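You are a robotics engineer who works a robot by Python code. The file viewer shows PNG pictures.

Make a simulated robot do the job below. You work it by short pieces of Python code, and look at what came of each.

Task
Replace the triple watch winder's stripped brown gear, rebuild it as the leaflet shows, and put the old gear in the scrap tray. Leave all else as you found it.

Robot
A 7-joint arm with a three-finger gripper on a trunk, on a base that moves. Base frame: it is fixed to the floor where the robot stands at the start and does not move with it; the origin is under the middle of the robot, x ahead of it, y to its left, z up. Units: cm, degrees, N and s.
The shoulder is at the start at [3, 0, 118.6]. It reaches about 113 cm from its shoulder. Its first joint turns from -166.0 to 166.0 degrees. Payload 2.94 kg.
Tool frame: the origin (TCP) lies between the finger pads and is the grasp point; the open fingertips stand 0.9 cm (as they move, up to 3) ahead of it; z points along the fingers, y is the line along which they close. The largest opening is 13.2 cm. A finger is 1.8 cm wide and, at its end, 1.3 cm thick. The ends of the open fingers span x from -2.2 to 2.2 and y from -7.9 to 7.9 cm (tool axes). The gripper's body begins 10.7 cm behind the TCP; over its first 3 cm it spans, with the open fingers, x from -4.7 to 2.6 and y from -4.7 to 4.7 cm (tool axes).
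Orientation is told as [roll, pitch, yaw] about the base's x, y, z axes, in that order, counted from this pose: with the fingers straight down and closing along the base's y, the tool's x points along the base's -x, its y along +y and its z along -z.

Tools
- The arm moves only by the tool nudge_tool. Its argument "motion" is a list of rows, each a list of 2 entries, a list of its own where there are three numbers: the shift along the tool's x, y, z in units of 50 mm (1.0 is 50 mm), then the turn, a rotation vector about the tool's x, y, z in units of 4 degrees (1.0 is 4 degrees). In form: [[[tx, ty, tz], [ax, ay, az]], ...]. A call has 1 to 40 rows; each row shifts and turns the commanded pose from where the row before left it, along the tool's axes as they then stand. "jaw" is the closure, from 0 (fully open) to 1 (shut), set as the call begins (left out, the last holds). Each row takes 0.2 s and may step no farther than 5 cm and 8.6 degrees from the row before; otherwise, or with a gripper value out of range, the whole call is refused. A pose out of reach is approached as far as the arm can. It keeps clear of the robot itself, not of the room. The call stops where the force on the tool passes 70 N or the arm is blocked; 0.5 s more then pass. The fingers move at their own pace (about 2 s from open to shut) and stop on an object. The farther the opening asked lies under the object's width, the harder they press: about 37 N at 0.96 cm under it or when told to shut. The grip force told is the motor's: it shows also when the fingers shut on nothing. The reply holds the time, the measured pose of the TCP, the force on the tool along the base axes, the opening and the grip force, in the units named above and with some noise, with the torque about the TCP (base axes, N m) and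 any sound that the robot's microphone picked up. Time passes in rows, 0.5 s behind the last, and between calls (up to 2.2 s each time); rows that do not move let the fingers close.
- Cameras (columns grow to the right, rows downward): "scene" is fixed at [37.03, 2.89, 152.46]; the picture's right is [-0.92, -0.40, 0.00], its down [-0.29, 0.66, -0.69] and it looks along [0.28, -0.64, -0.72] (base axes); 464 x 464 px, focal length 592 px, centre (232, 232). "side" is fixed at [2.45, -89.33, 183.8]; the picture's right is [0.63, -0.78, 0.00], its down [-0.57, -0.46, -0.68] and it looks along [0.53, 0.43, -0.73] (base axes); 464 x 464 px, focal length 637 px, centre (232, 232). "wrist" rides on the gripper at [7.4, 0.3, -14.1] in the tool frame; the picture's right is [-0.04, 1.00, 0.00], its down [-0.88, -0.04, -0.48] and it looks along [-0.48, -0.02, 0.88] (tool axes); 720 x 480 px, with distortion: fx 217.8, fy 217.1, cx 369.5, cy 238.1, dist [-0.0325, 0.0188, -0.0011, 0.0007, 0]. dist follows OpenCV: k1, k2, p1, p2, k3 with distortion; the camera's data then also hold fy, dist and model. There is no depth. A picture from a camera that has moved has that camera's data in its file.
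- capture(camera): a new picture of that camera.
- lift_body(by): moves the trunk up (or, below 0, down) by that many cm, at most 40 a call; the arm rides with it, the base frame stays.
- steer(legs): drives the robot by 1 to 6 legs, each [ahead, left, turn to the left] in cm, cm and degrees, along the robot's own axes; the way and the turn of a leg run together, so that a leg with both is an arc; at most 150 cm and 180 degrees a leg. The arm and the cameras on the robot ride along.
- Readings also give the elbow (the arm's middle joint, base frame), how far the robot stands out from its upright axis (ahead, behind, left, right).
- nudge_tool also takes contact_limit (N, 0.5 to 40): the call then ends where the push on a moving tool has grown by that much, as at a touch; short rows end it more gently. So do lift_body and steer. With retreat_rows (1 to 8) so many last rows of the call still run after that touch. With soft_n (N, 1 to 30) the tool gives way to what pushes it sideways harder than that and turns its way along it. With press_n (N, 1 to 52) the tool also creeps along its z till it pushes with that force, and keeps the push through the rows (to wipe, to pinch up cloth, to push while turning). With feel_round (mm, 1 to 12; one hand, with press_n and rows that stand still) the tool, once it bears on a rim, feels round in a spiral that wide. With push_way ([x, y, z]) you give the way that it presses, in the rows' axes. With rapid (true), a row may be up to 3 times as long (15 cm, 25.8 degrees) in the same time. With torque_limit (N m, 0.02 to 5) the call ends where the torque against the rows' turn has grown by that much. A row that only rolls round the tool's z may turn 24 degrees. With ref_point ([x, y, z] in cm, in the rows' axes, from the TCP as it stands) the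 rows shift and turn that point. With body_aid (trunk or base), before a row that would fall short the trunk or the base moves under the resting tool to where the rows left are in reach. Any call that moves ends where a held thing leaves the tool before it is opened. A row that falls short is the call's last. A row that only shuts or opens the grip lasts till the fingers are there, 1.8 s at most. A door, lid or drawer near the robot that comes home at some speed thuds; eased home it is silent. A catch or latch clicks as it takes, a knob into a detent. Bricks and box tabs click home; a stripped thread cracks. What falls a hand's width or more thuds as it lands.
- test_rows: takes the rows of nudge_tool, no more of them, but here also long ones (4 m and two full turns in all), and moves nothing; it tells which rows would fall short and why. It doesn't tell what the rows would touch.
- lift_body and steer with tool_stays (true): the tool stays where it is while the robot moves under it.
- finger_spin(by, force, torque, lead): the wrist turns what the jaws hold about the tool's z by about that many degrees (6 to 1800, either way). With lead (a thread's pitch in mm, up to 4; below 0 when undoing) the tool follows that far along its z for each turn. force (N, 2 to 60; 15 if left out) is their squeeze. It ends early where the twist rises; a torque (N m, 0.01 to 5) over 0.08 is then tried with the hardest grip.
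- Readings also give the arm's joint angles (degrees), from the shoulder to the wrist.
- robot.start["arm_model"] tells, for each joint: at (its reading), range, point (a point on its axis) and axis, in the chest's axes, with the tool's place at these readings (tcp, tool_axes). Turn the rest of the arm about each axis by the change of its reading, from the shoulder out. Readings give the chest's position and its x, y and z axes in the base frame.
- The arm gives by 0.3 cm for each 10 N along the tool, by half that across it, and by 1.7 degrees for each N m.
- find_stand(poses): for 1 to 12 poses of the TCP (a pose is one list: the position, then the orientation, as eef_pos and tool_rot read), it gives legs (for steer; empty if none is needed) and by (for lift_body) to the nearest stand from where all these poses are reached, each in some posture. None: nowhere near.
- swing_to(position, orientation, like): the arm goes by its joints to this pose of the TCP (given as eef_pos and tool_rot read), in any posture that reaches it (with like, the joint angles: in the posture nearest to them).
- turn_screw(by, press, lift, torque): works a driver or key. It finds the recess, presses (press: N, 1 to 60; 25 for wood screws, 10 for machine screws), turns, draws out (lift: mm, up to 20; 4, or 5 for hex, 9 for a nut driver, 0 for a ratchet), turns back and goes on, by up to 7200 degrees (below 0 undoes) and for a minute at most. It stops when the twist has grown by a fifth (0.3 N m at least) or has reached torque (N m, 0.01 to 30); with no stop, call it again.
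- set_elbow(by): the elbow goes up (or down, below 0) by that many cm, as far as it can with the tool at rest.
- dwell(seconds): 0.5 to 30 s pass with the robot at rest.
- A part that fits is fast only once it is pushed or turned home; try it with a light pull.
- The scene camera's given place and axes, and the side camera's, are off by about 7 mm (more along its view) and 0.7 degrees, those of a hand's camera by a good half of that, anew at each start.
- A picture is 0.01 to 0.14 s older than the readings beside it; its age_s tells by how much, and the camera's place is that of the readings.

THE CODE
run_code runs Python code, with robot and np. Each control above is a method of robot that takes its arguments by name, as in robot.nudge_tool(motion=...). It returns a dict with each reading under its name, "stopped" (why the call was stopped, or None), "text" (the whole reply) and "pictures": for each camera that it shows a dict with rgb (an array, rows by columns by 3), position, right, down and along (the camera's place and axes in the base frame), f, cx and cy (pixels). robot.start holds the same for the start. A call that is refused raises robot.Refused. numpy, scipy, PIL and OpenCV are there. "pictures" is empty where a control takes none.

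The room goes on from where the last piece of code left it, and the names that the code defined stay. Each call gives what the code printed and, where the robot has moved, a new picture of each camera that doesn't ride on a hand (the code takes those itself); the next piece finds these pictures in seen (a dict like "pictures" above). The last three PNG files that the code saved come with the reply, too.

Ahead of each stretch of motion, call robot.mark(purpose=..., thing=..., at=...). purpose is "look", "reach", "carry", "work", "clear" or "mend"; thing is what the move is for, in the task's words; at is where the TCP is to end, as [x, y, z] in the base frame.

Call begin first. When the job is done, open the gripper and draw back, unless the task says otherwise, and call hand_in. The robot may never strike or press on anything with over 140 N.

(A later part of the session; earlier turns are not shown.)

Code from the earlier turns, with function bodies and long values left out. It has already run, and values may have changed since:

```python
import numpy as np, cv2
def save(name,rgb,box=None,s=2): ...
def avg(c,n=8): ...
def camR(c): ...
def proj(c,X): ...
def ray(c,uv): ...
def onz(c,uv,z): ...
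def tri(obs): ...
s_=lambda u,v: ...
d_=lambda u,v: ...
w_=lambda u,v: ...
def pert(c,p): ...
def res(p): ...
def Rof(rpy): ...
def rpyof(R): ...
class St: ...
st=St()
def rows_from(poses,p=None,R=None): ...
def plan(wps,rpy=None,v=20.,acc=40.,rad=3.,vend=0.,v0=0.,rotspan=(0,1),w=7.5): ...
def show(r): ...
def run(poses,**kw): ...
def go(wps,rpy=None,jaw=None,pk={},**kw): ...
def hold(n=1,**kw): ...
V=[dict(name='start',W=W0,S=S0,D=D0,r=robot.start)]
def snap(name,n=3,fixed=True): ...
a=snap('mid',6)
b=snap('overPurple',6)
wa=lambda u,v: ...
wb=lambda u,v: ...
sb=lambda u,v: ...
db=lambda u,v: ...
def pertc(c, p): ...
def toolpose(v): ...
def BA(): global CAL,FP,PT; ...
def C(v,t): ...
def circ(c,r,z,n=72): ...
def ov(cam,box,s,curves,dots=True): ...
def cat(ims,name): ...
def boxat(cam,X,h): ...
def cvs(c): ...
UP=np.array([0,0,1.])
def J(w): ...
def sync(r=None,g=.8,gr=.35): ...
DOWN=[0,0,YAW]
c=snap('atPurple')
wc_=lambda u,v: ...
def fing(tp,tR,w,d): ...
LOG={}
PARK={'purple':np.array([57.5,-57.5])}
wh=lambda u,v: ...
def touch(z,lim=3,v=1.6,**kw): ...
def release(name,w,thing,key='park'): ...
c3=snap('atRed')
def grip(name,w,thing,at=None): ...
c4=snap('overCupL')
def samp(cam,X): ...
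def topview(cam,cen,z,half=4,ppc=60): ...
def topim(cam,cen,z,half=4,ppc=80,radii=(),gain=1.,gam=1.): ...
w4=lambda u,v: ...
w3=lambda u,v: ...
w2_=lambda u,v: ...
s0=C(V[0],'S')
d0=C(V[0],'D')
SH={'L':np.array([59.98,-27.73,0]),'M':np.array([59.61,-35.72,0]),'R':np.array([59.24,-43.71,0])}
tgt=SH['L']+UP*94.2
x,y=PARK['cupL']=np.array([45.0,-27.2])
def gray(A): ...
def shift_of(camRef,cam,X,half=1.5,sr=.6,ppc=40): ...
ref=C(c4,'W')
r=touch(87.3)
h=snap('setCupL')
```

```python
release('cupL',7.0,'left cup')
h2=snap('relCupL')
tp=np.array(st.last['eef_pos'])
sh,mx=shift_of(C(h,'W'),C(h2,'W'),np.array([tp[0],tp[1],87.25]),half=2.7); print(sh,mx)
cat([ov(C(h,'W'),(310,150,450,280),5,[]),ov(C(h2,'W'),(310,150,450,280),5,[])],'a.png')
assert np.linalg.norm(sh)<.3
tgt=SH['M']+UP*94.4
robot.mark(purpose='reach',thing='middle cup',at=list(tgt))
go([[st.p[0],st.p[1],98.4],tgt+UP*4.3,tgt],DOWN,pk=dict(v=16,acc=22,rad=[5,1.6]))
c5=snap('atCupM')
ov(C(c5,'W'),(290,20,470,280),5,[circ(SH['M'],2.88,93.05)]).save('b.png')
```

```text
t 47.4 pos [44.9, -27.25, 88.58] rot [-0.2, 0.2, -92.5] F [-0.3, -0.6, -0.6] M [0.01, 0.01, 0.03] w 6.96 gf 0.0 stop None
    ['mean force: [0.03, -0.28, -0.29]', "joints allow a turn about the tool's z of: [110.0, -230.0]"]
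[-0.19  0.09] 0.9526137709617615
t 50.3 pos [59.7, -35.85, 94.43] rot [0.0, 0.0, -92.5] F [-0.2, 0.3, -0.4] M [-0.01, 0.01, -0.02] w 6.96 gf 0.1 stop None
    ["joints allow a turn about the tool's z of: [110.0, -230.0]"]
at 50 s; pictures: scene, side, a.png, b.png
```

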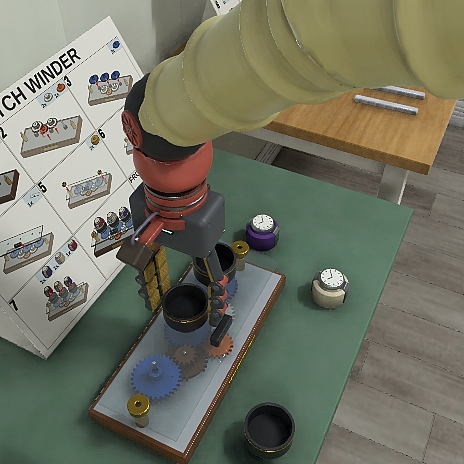

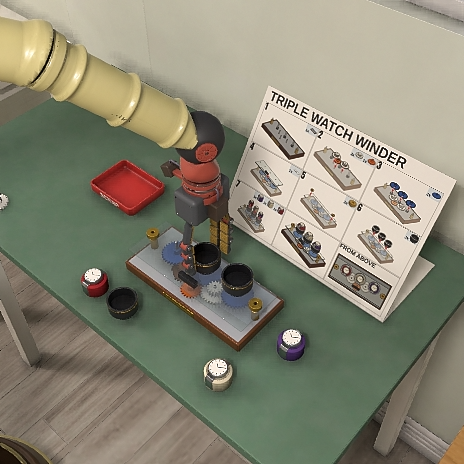

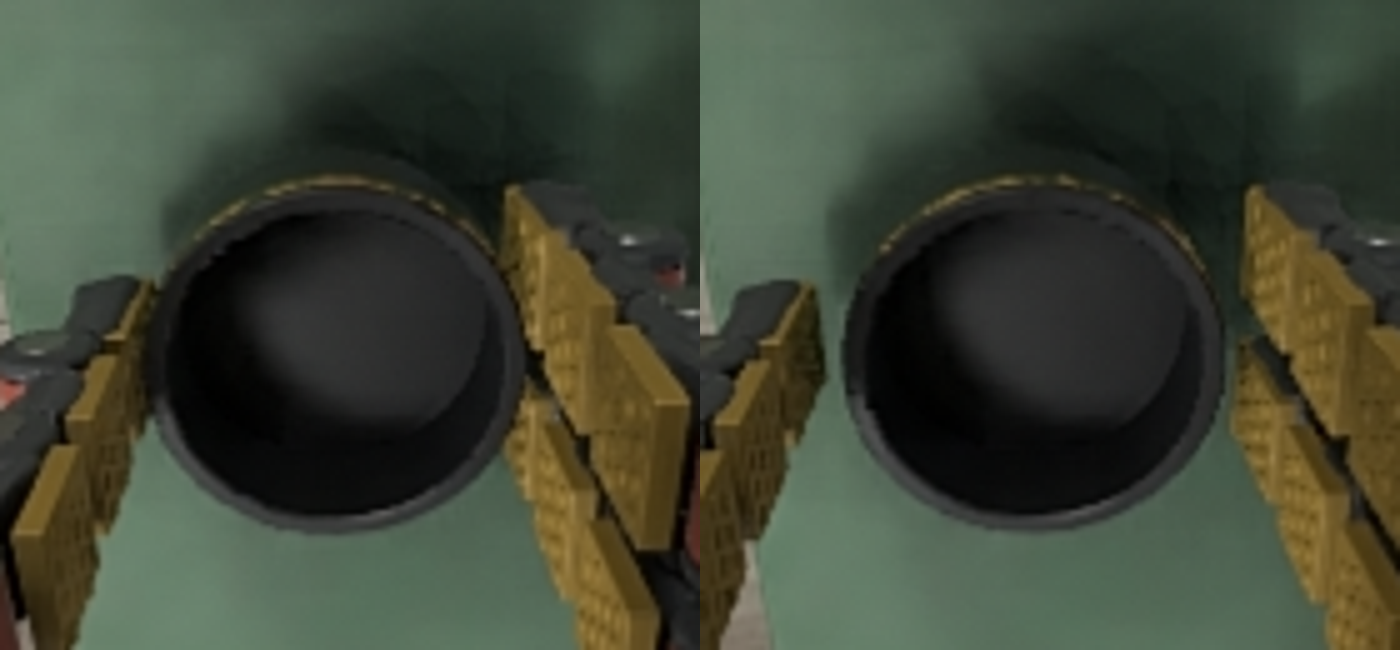

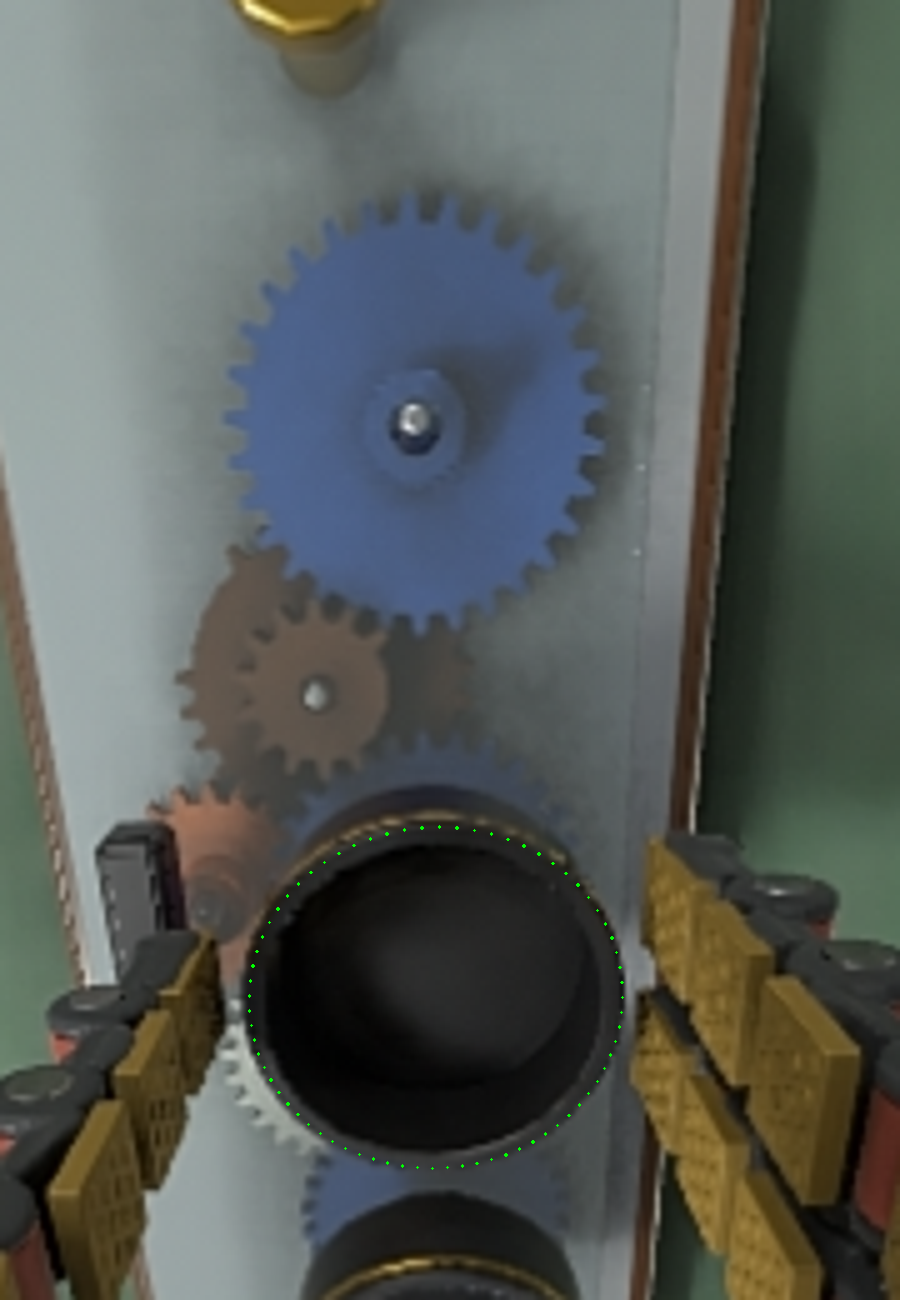

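```python
def grip(name,w,thing,at=None,tol=.2):
    ps=[]
    if at is not None:
        e=np.array(at,float)-np.array(st.last['eef_pos'])
        if np.linalg.norm(e[:2])>tol or abs(e[2])>tol+.1: ps.append((st.p+e*.6,st.R.copy()))
    q=ps[-1][0] if ps else st.p.copy()
    ps+=[(q.copy(),st.R.copy())]*(3 if ps else 1)
    robot.mark(purpose='reach',thing=thing,at=[float(x) for x in q])
    r=run(ps,jaw=J(w)); g=snap('grip '+name)
    L=LOG.setdefault(name,{})
    if 'grip' not in L: L.update(cmd=st.p.copy(),grip=r,gv=g,seat=np.array(r['eef_pos']))
    else: L.update(grip2=r,gv2=g)
    sync(g=.5); return r
def park_cup(name,thing,xy,tgt):
    r=grip(name,4.8,thing,tgt); assert 5.4<r['grip_width']<6
    x,y=PARK[name]=np.array(xy)
    robot.mark(purpose='carry',thing=thing,at=[x,y,88.6])
    r=go([st.p+UP*1.6],pk=dict(v=2.2,acc=15,vend=2),contact_limit=15); assert not r['stopped'] and r['grip_width']>5.4
    go([[st.p[0],st.p[1],98.8],[x,y,98.2],[x,y,89.4]],DOWN,pk=dict(v=16,acc=35,rad=[1.5,4.5],vend=2))
    r=touch(87.8); assert r['stopped']
park_cup('cupM','middle cup',[44.7,-35.2],tgt)
release('cupM',7.0,'middle cup'); LOG['cupM']['relv']=snap('relCupM'); LOG['cupL']['relv']=h2
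tgt=SH['R']+UP*94.4
robot.mark(purpose='reach',thing='right cup',at=list(tgt))
go([[st.p[0],st.p[1],98.4],tgt+UP*4.3,tgt],DOWN,pk=dict(v=16,acc=22,rad=[5,1.6]))
c6=snap('atCupR')
ov(C(c6,'W'),(290,20,470,280),5,[circ(SH['R'],2.88,93.05)]).save('b.png')
park_cup('cupR','right cup',[44.4,-43.2],tgt)
release('cupR',7.0,'right cup'); LOG['cupR']['relv']=h=snap('relCupR')
ov(C(h,'W'),(260,0,660,300),4,[]).save('a.png')
```

```text
t 51.5 pos [59.68, -35.81, 94.44] rot [-0.2, 0.1, -93.1] F [-2.8, -0.2, 1.0] M [0.01, 0.07, -0.07] w 5.78 gf 33.4 stop None
    ['mean force: [-0.9, 0.27, 0.19]', "joints allow a turn about the tool's z of: [110.0, -230.0]"]
t 52.7 pos [59.77, -35.95, 95.95] rot [-0.1, 0.1, -93.0] F [0.9, 1.2, 0.1] M [0.0, 0.01, 0.0] w 5.78 gf 32.8 stop None
    ["joints allow a turn about the tool's z of: [110.0, -230.0]", 'heard: pop']
t 55.1 pos [44.71, -35.33, 89.34] rot [0.4, 0.1, -92.5] F [-0.8, -0.5, 0.3] M [0.03, 0.01, 0.02] w 5.78 gf 32.4 stop None
    ["joints allow a turn about the tool's z of: [120.0, -220.0]"]
t 56.4 pos [44.58, -35.25, 88.79] rot [0.3, 0.1, -92.5] F [-0.2, -0.5, -0.4] M [0.0, -0.01, -0.02] w 5.78 gf 33.5 stop stopped in row 4: the force on the tool changed by as much as was asked; the commanded pose now lies on the row's line, as far along as the tool got
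    ["joints allow a turn about the tool's z of: [120.0, -220.0]", "stopped in row 4: the force on the tool changed by as much as was asked; the commanded pose now lies on the row's line, as far along as the tool got"]
t 57.2 pos [44.56, -35.25, 88.81] rot [0.3, 0.2, -92.5] F [0.3, -0.3, 0.1] M [0.0, 0.03, 0.03] w 6.98 gf 0.0 stop None
    ['mean force: [-0.06, -0.13, 0.34]', "joints allow a turn about the tool's z of: [120.0, -220.0]"]
t 60.3 pos [59.38, -43.51, 94.39] rot [0.2, -0.2, -92.6] F [-1.6, 0.7, -0.3] M [0.01, -0.02, -0.02] w 6.98 gf 0.0 stop None
    ["joints allow a turn about the tool's z of: [110.0, -220.0]"]
t 61.1 pos [59.33, -43.78, 94.53] rot [0.1, -0.1, -92.6] F [-0.8, 0.0, 0.1] M [-0.04, 0.02, 0.03] w 5.76 gf 14.9 stop None
    ['mean force: [-0.59, 0.3, 0.46]', "joints allow a turn about the tool's z of: [110.0, -220.0]"]
t 62.6 pos [59.22, -43.87, 96.15] rot [0.2, -0.2, -92.6] F [0.9, -0.6, -0.5] M [0.03, -0.02, -0.02] w 5.76 gf 33.2 stop None
    ["joints allow a turn about the tool's z of: [110.0, -220.0]", 'heard: pop']
t 64.9 pos [44.44, -43.49, 89.2] rot [0.2, -0.1, -92.6] F [-0.1, 0.3, -0.6] M [0.02, 0.0, -0.03] w 5.76 gf 32.6 stop None
    ["joints allow a turn about the tool's z of: [120.0, -210.0]"]
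t 66.3 pos [44.42, -43.32, 88.8] rot [0.2, -0.1, -92.6] F [0.2, -0.2, 0.2] M [0.01, -0.01, 0.01] w 5.76 gf 33.1 stop stopped in row 4: the force on the tool changed by as much as was asked; the commanded pose now lies on the row's line, as far along as the tool got
    ["joints allow a turn about the tool's z of: [120.0, -210.0]", "stopped in row 4: the force on the tool changed by as much as was asked; the commanded pose now lies on the row's line, as far along as the tool got"]
t 67.3 pos [44.35, -43.31, 88.62] rot [0.1, -0.1, -92.6] F [0.2, 0.3, -0.1] M [-0.05, 0.03, 0.0] w 6.96 gf 0.1 stop None
    ['mean force: [0.0, -0.13, -0.26]', "joints allow a turn about the tool's z of: [120.0, -210.0]"]
at 67 s; pictures: scene, side, b.png, a.png
```

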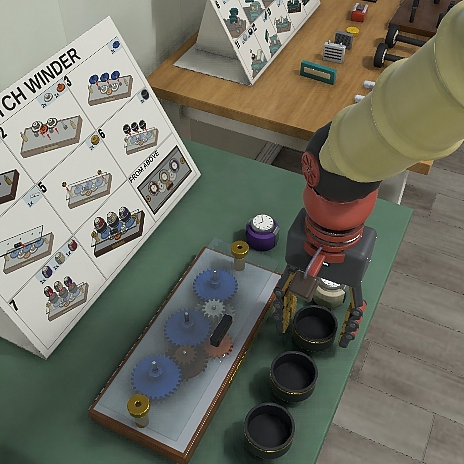

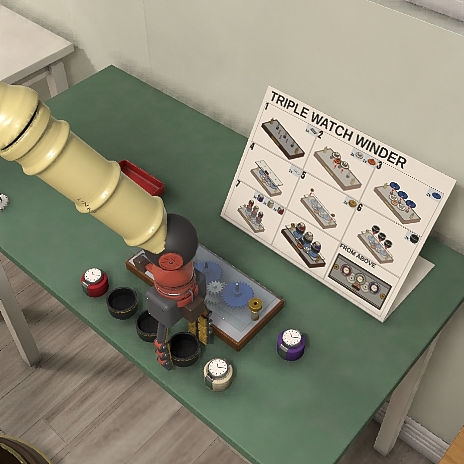

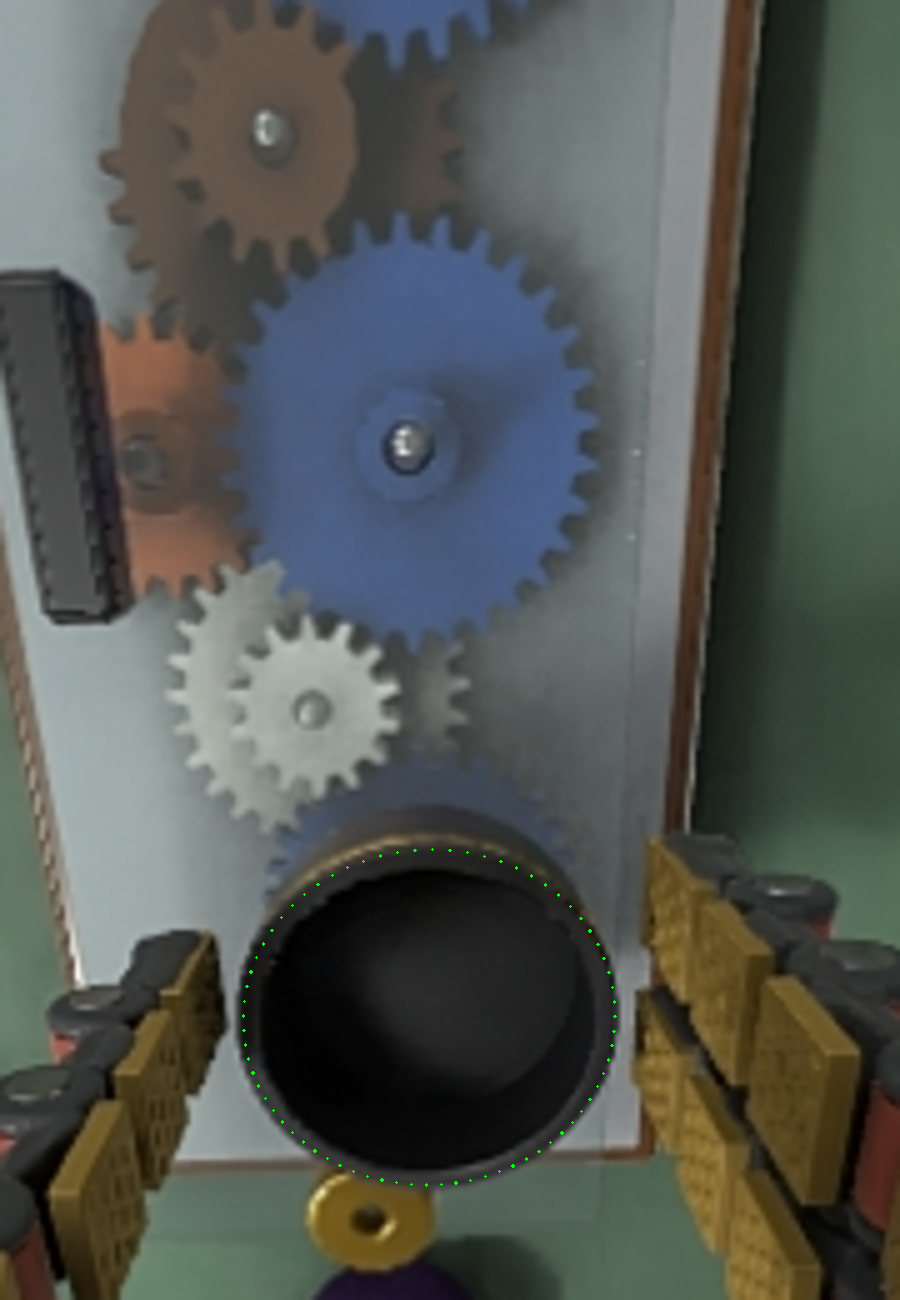

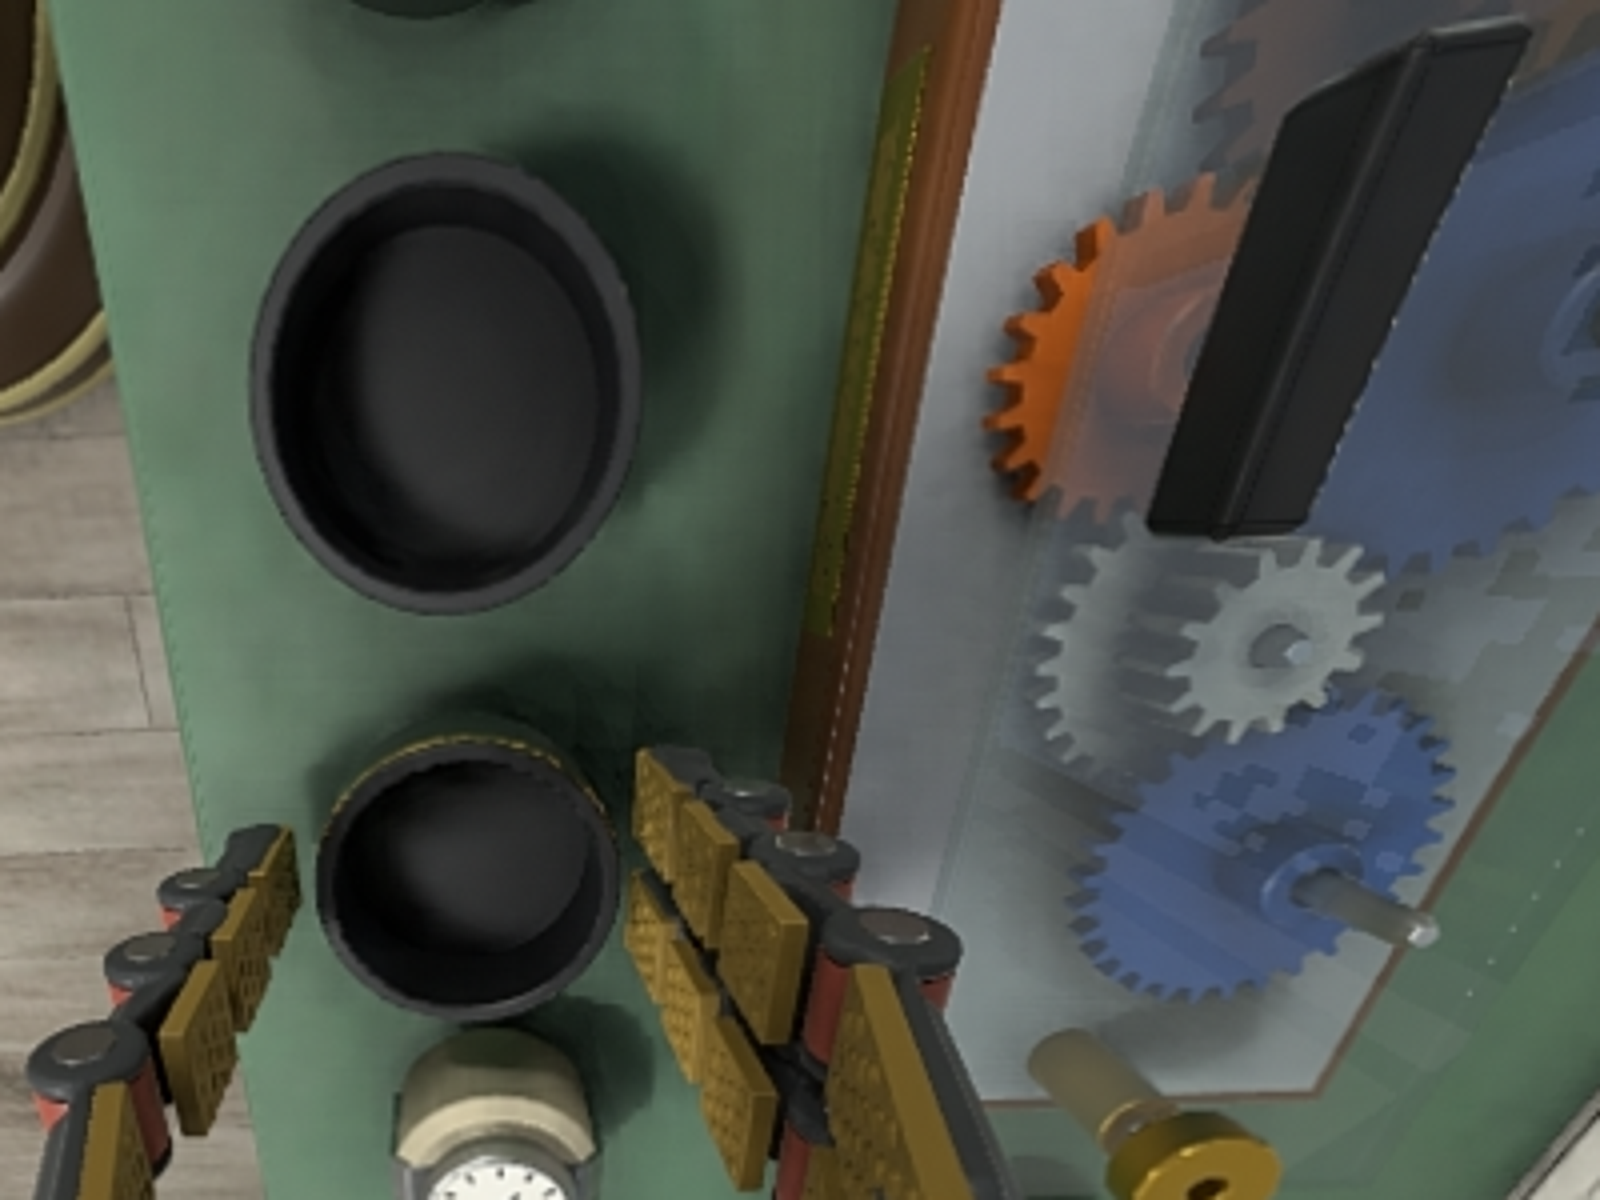

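```python
wq=lambda u,v:np.array([260+u/4,v/4]); w6=lambda u,v:np.array([290+u/5,20+v/5])
hW=C(h,'W'); c6W=C(c6,'W'); c5W=C(c5,'W'); hS=C(h,'S')
print('pinR tip',tri([(hW,wq(1298,651)),(c6W,w6(312,709))]))
print('shaftR tip',tri([(hW,wq(1422,930)),(hS,np.array([214.5,273.3]))]))
print('handle tops',tri([(hW,wq(1222,530)),(c6W,w6(47,615))]),tri([(hW,wq(1305,522)),(c6W,w6(110,612))]),tri([(hW,wq(1530,22)),(c6W,w6(58,272))]))
ov(hS,(90,225,290,455),7,[]).save('a.png')
nr=PT['nutR']; nl=PT['nutL']
cv=[circ(nr,1.3,90.6),circ(nr,1.3,89.9),circ(nr,.7,89.1),circ(nr,.7,86.27)]
cv2_=[circ(nl,1.3,90.6),circ(nl,1.3,89.9),circ(nl,.7,89.1),circ(nl,.7,86.27)]
cat([ov(hW,(500,240,600,340),7,cv),ov(C(a,'W'),(500,45,580,125),8.75,cv2_)],'b.png')
```

```text
pinR tip (array([ 57.6 , -39.54,  88.49]), [[0.2, -0.7], [0.0, 0.5]])
shaftR tip (array([ 59.2 , -43.49,  90.49]), [[-0.7, -1.8], [0.2, -0.8]])
handle tops (array([ 54.02, -37.45,  90.73]), [[0.1, -0.2], [0.0, 0.1]]) (array([ 54.97, -37.48,  90.74]), [[-0.1, 0.3], [-0.0, -0.2]]) (array([ 55.13, -33.35,  90.68]), [[0.3, -0.5], [0.1, 0.2]])
at 67 s; pictures: a.png, b.png
```

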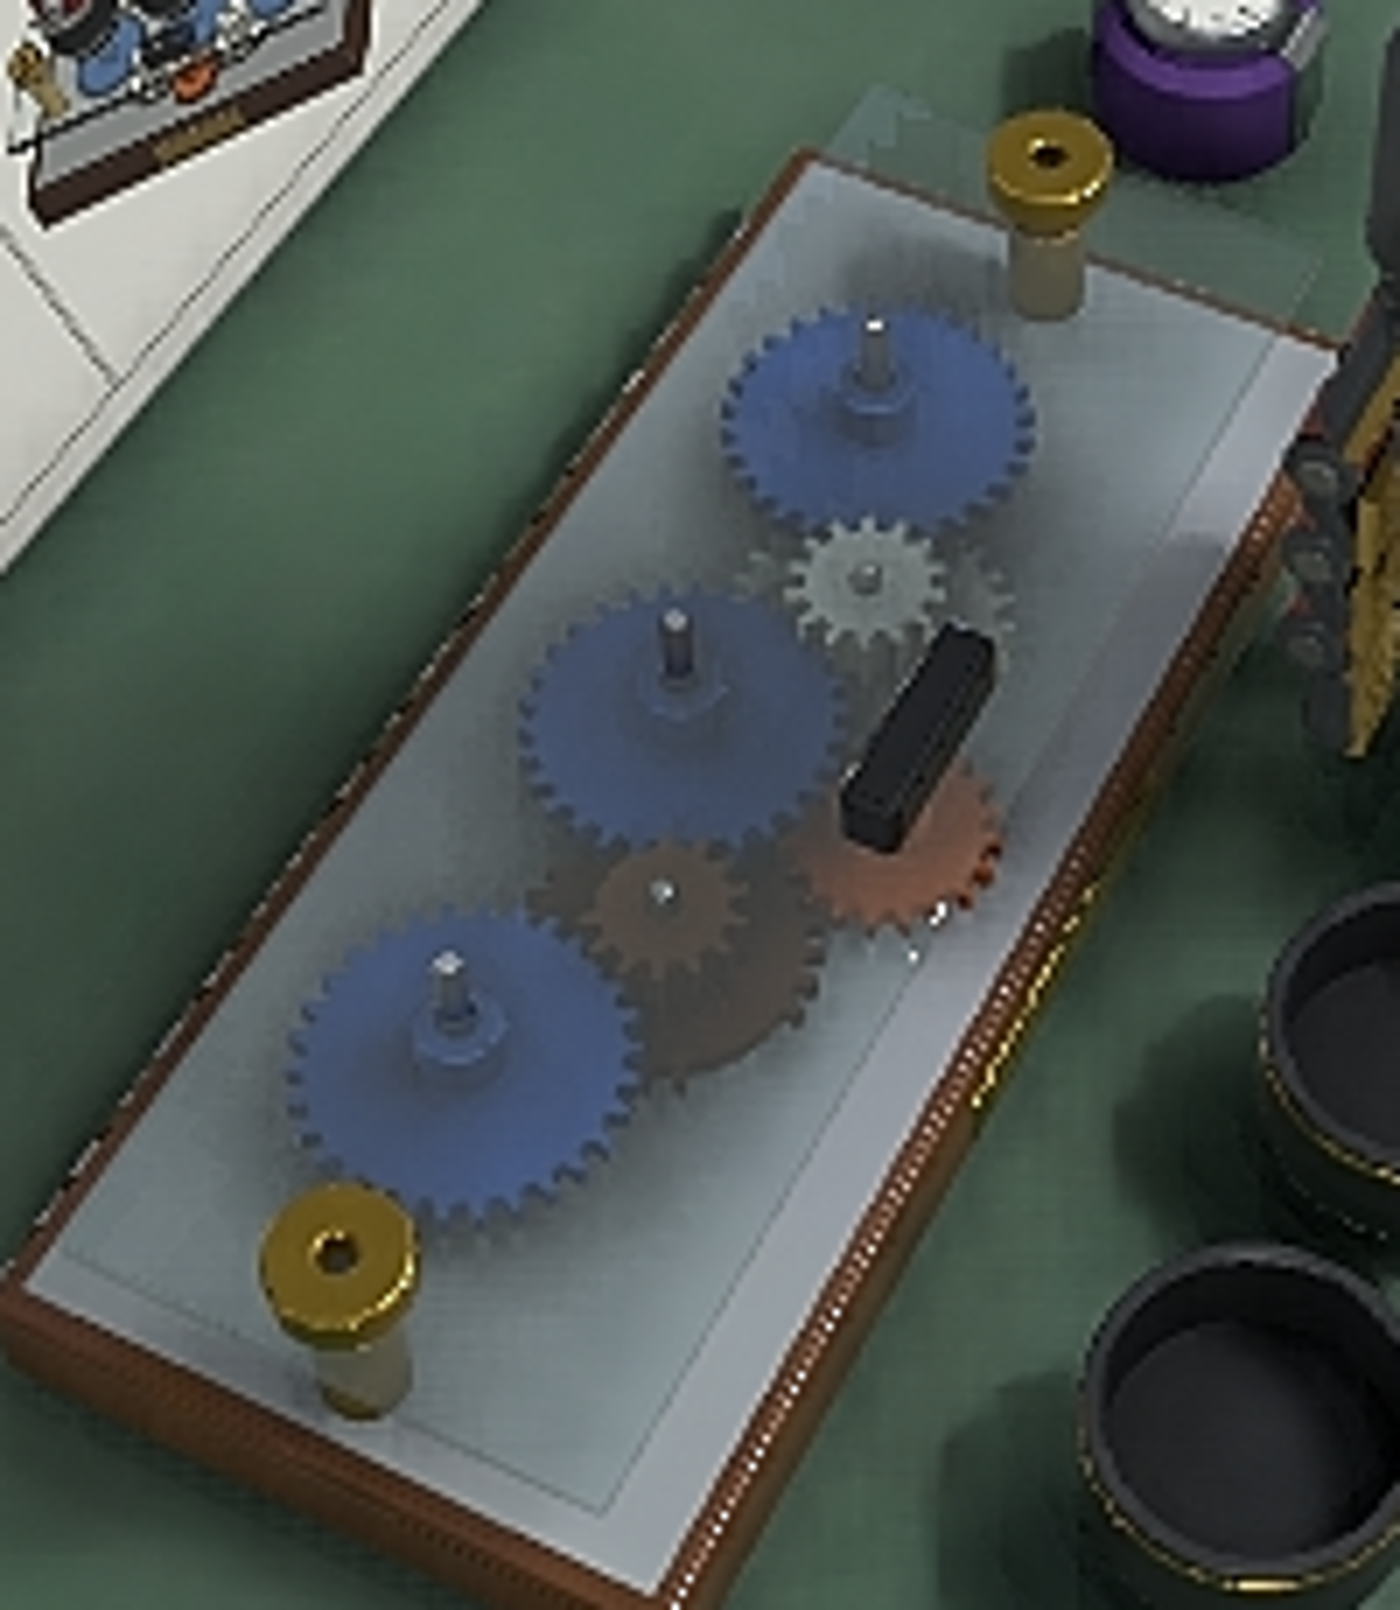

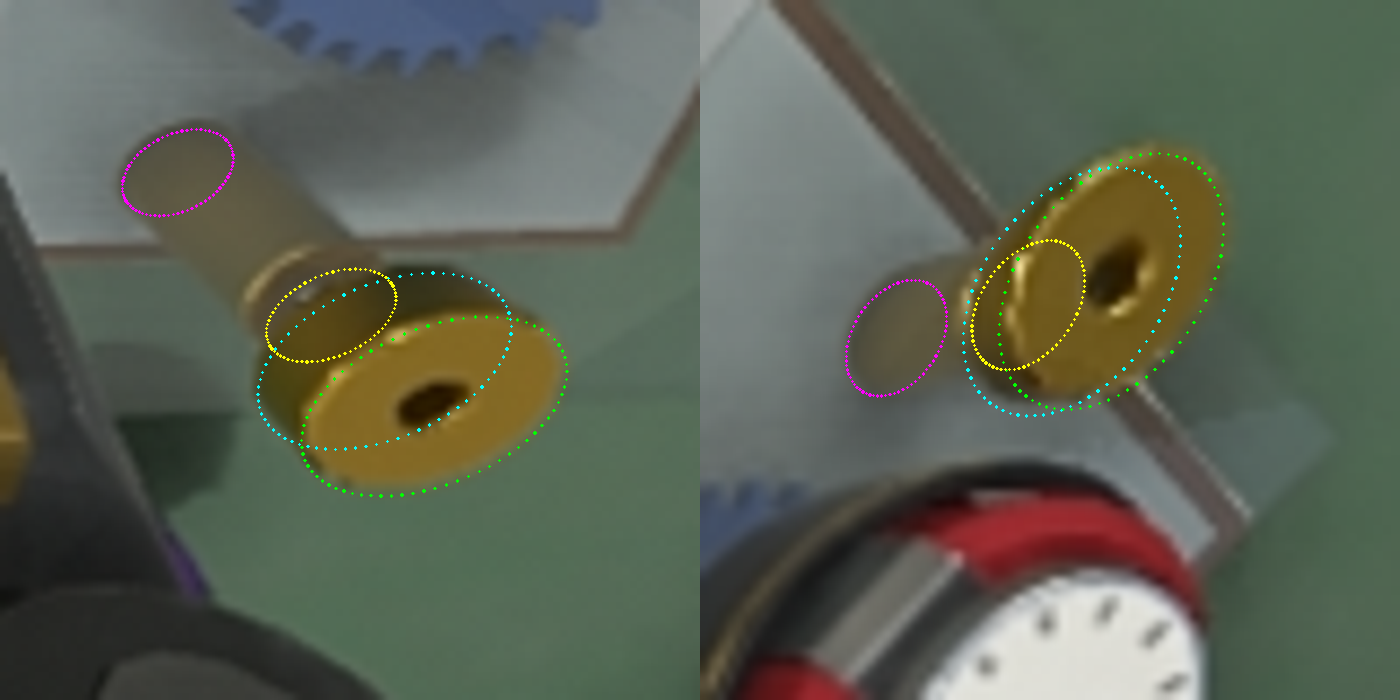

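```python
def reach(thing,xyz,zup,w=None,hover=2.6,v=18,r1=5):
    xyz=np.array(xyz,float)
    robot.mark(purpose='reach',thing=thing,at=[float(x) for x in xyz])
    go([[st.p[0],st.p[1],zup],[xyz[0],xyz[1],max(zup,xyz[2]+hover+.8)],xyz+UP*hover],DOWN,pk=dict(v=v,acc=25,rad=[r1,2.5]))
    sync(g=.6); return snap('over '+thing)
def down(xyz,w=None,v=5):
    return go([np.array(xyz,float)],DOWN,jaw=None if w is None else J(w),pk=dict(v=v,acc=12))
tgt=np.array([57.81,-49.0,92.65])
o1=reach('right nut',tgt,95.6)
down(tgt,4.2)
r=grip('nutR',1.7,'right nut',tgt); assert 2.1<r['grip_width']<2.9
x,y=PARK['nutR']=np.array([49.3,-58.0])
robot.mark(purpose='carry',thing='right nut',at=[x,y,87.4])
r=go([st.p+UP*1.6],pk=dict(v=1.6,acc=15,vend=1.5),contact_limit=15)
h=snap('liftNutR'); g=LOG['nutR']['gv']
cat([ov(C(o1,'W'),(330,150,430,270),5.5,[circ(nr,1.3,90.6)]),ov(C(g,'W'),(330,150,430,270),5.5,[]),ov(C(h,'W'),(330,150,430,270),5.5,[])],'a.png')
cat([ov(C(h,'S'),boxat(s0,nr,40),10,[]),ov(C(h,'D'),boxat(d0,nr,40),10,[])],'b.png')
```

```text
t 69.6 pos [57.86, -48.82, 95.15] rot [0.0, 0.0, -92.6] F [0.1, -0.1, 0.0] M [-0.01, 0.02, 0.01] w 6.96 gf 0.0 stop None
    ["joints allow a turn about the tool's z of: [120.0, -220.0]"]
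t 71.0 pos [57.82, -49.2, 92.87] rot [0.0, 0.0, -92.6] F [-0.8, 0.4, -0.1] M [0.0, 0.02, -0.01] w 4.17 gf 0.1 stop None
    ["joints allow a turn about the tool's z of: [120.0, -220.0]"]
t 71.8 pos [57.79, -49.02, 92.59] rot [-0.1, 0.0, -92.6] F [-1.9, 0.7, 2.2] M [0.03, 0.06, 0.01] w 2.46 gf 23.2 stop None
    ['mean force: [-0.16, -0.13, 2.02]', "joints allow a turn about the tool's z of: [120.0, -220.0]"]
t 73.4 pos [57.98, -48.78, 93.68] rot [0.2, 0.1, -92.5] F [1.1, 1.9, -11.2] M [0.0, -0.18, -0.03] w 2.46 gf 24.5 stop None
    ["joints allow a turn about the tool's z of: [120.0, -220.0]"]
at 73 s; pictures: scene, side, a.png, b.png
```

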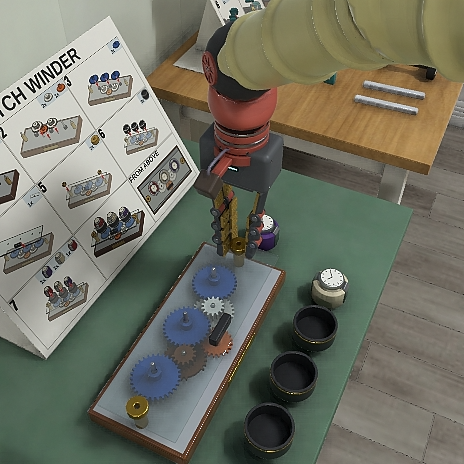

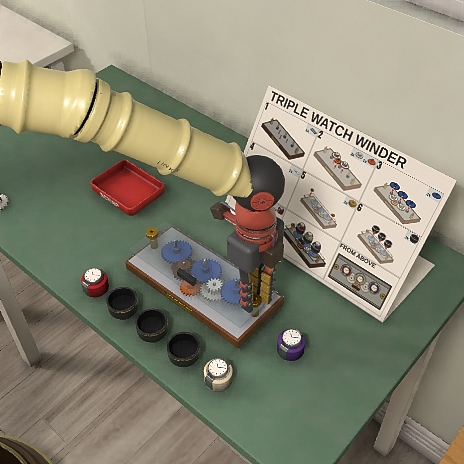

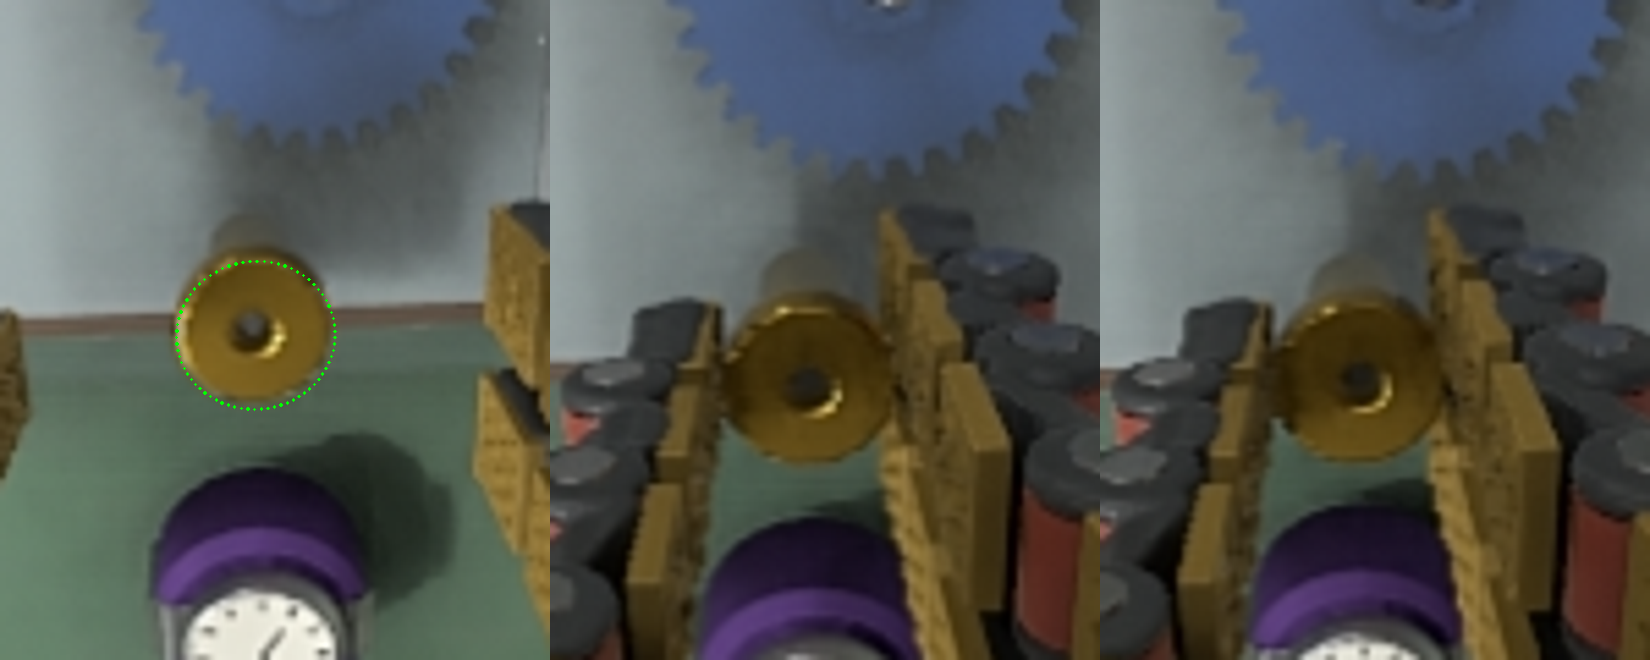

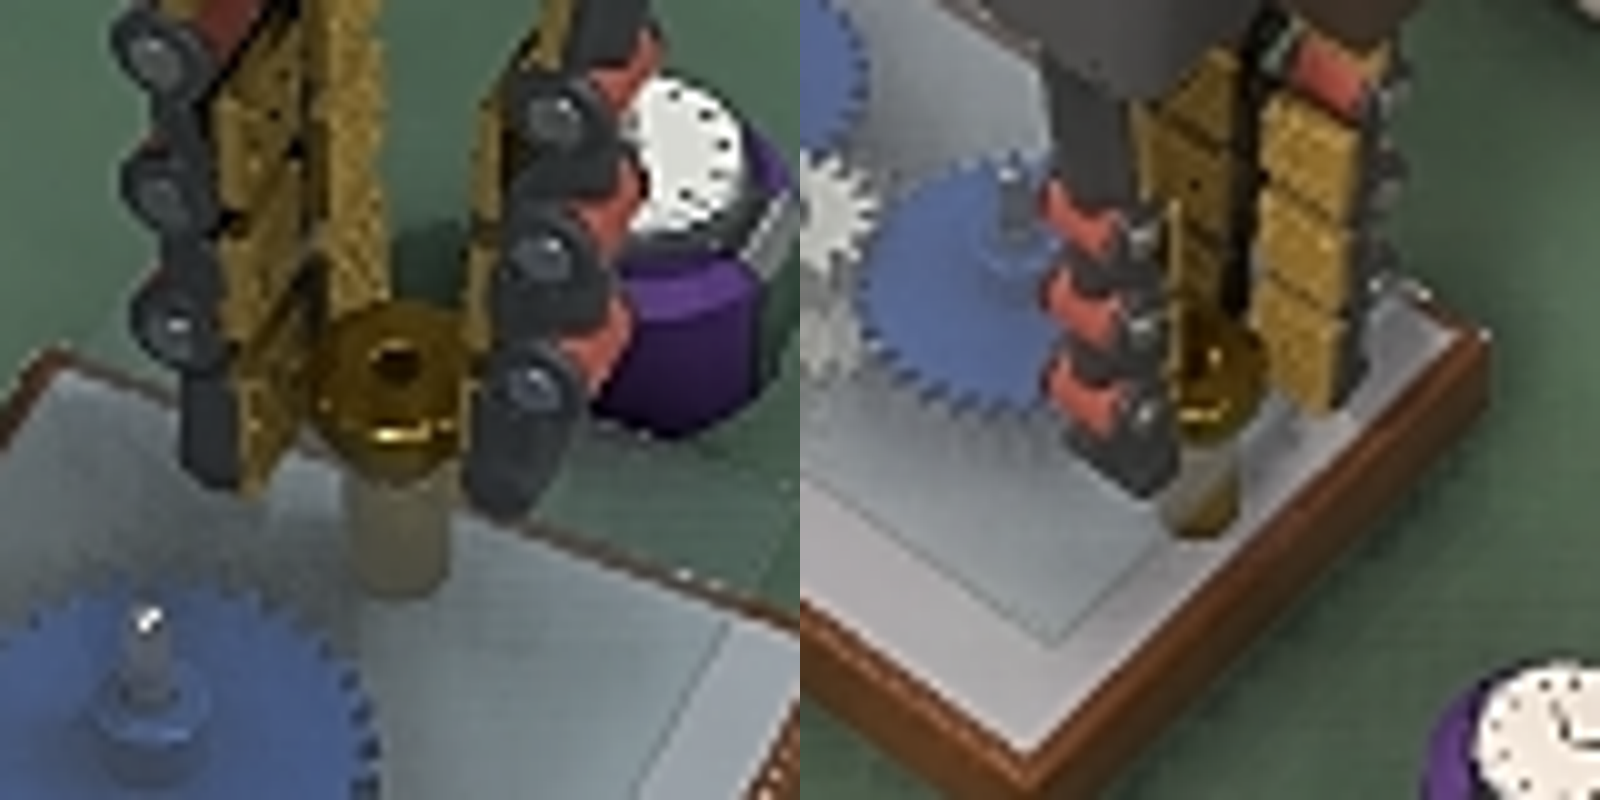

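```python
robot.mark(purpose='mend',thing='watch winder',at=[57.8,-49.0,92.65])
r=go([st.p-UP*1.55],pk=dict(v=1.0,acc=4))
r=hold(3)
h=snap('loweredNutR',6)
for k in ['nutL','plateFL','plateBL','plateBR']:
    print(k,shift_of(C(V[0],'S'),C(h,'S'),PT[k]),shift_of(C(LOG['cupR']['relv'],'S'),C(h,'S'),PT[k]))
# best leaflet views
for v in V:
    print(v['name'],end=', ')
cat([ov(C(b,'W'),(530,160,660,310),6,[]),ov(C(c,'W'),(540,130,720,310),5,[])],'a.png')
ov(C(c3,'W'),(480,100,720,400),4.5,[]).save('b.png')
```

```text
t 76.0 pos [57.96, -48.93, 92.75] rot [0.1, 0.0, -92.5] F [4.2, -1.5, 0.4] M [-0.03, -0.03, 0.02] w 2.46 gf 24.7 stop None
    ["joints allow a turn about the tool's z of: [120.0, -220.0]"]
t 76.7 pos [57.96, -48.92, 92.74] rot [0.2, 0.0, -92.5] F [4.1, -2.5, 0.6] M [-0.02, -0.07, 0.03] w 2.46 gf 24.5 stop None
    ['mean force: [4.39, -2.01, 0.43]', "joints allow a turn about the tool's z of: [120.0, -220.0]"]
nutL (array([ 0.  , -0.01], dtype=float32), 0.916109025478363) (array([ 0., -0.], dtype=float32), 0.9471619725227356)
plateFL (array([-0.  , -0.01], dtype=float32), 0.9794489145278931) (array([-0.  , -0.01], dtype=float32), 0.9917029142379761)
plateBL (array([0., 0.], dtype=float32), 0.9817633628845215) (array([0., 0.], dtype=float32), 0.9870824813842773)
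plateBR (array([-0.47,  0.6 ]), 0.25249531865119934) (array([0.06, 0.01], dtype=float32), 0.7822631597518921)
start, mid, overPurple, atPurple, gripPurple, liftPurple, setPurple, atCream, grip cream, park cream, atRed, grip red, park red, overCupL, grip cupL, liftCupL, setCupL, park cupL, relCupL, atCupM, grip cupM, park cupM, relCupM, atCupR, grip cupR, park cupR, relCupR, over right nut, grip nutR, liftNutR, loweredNutR,
at 77 s; pictures: scene, side, a.png, b.png
```

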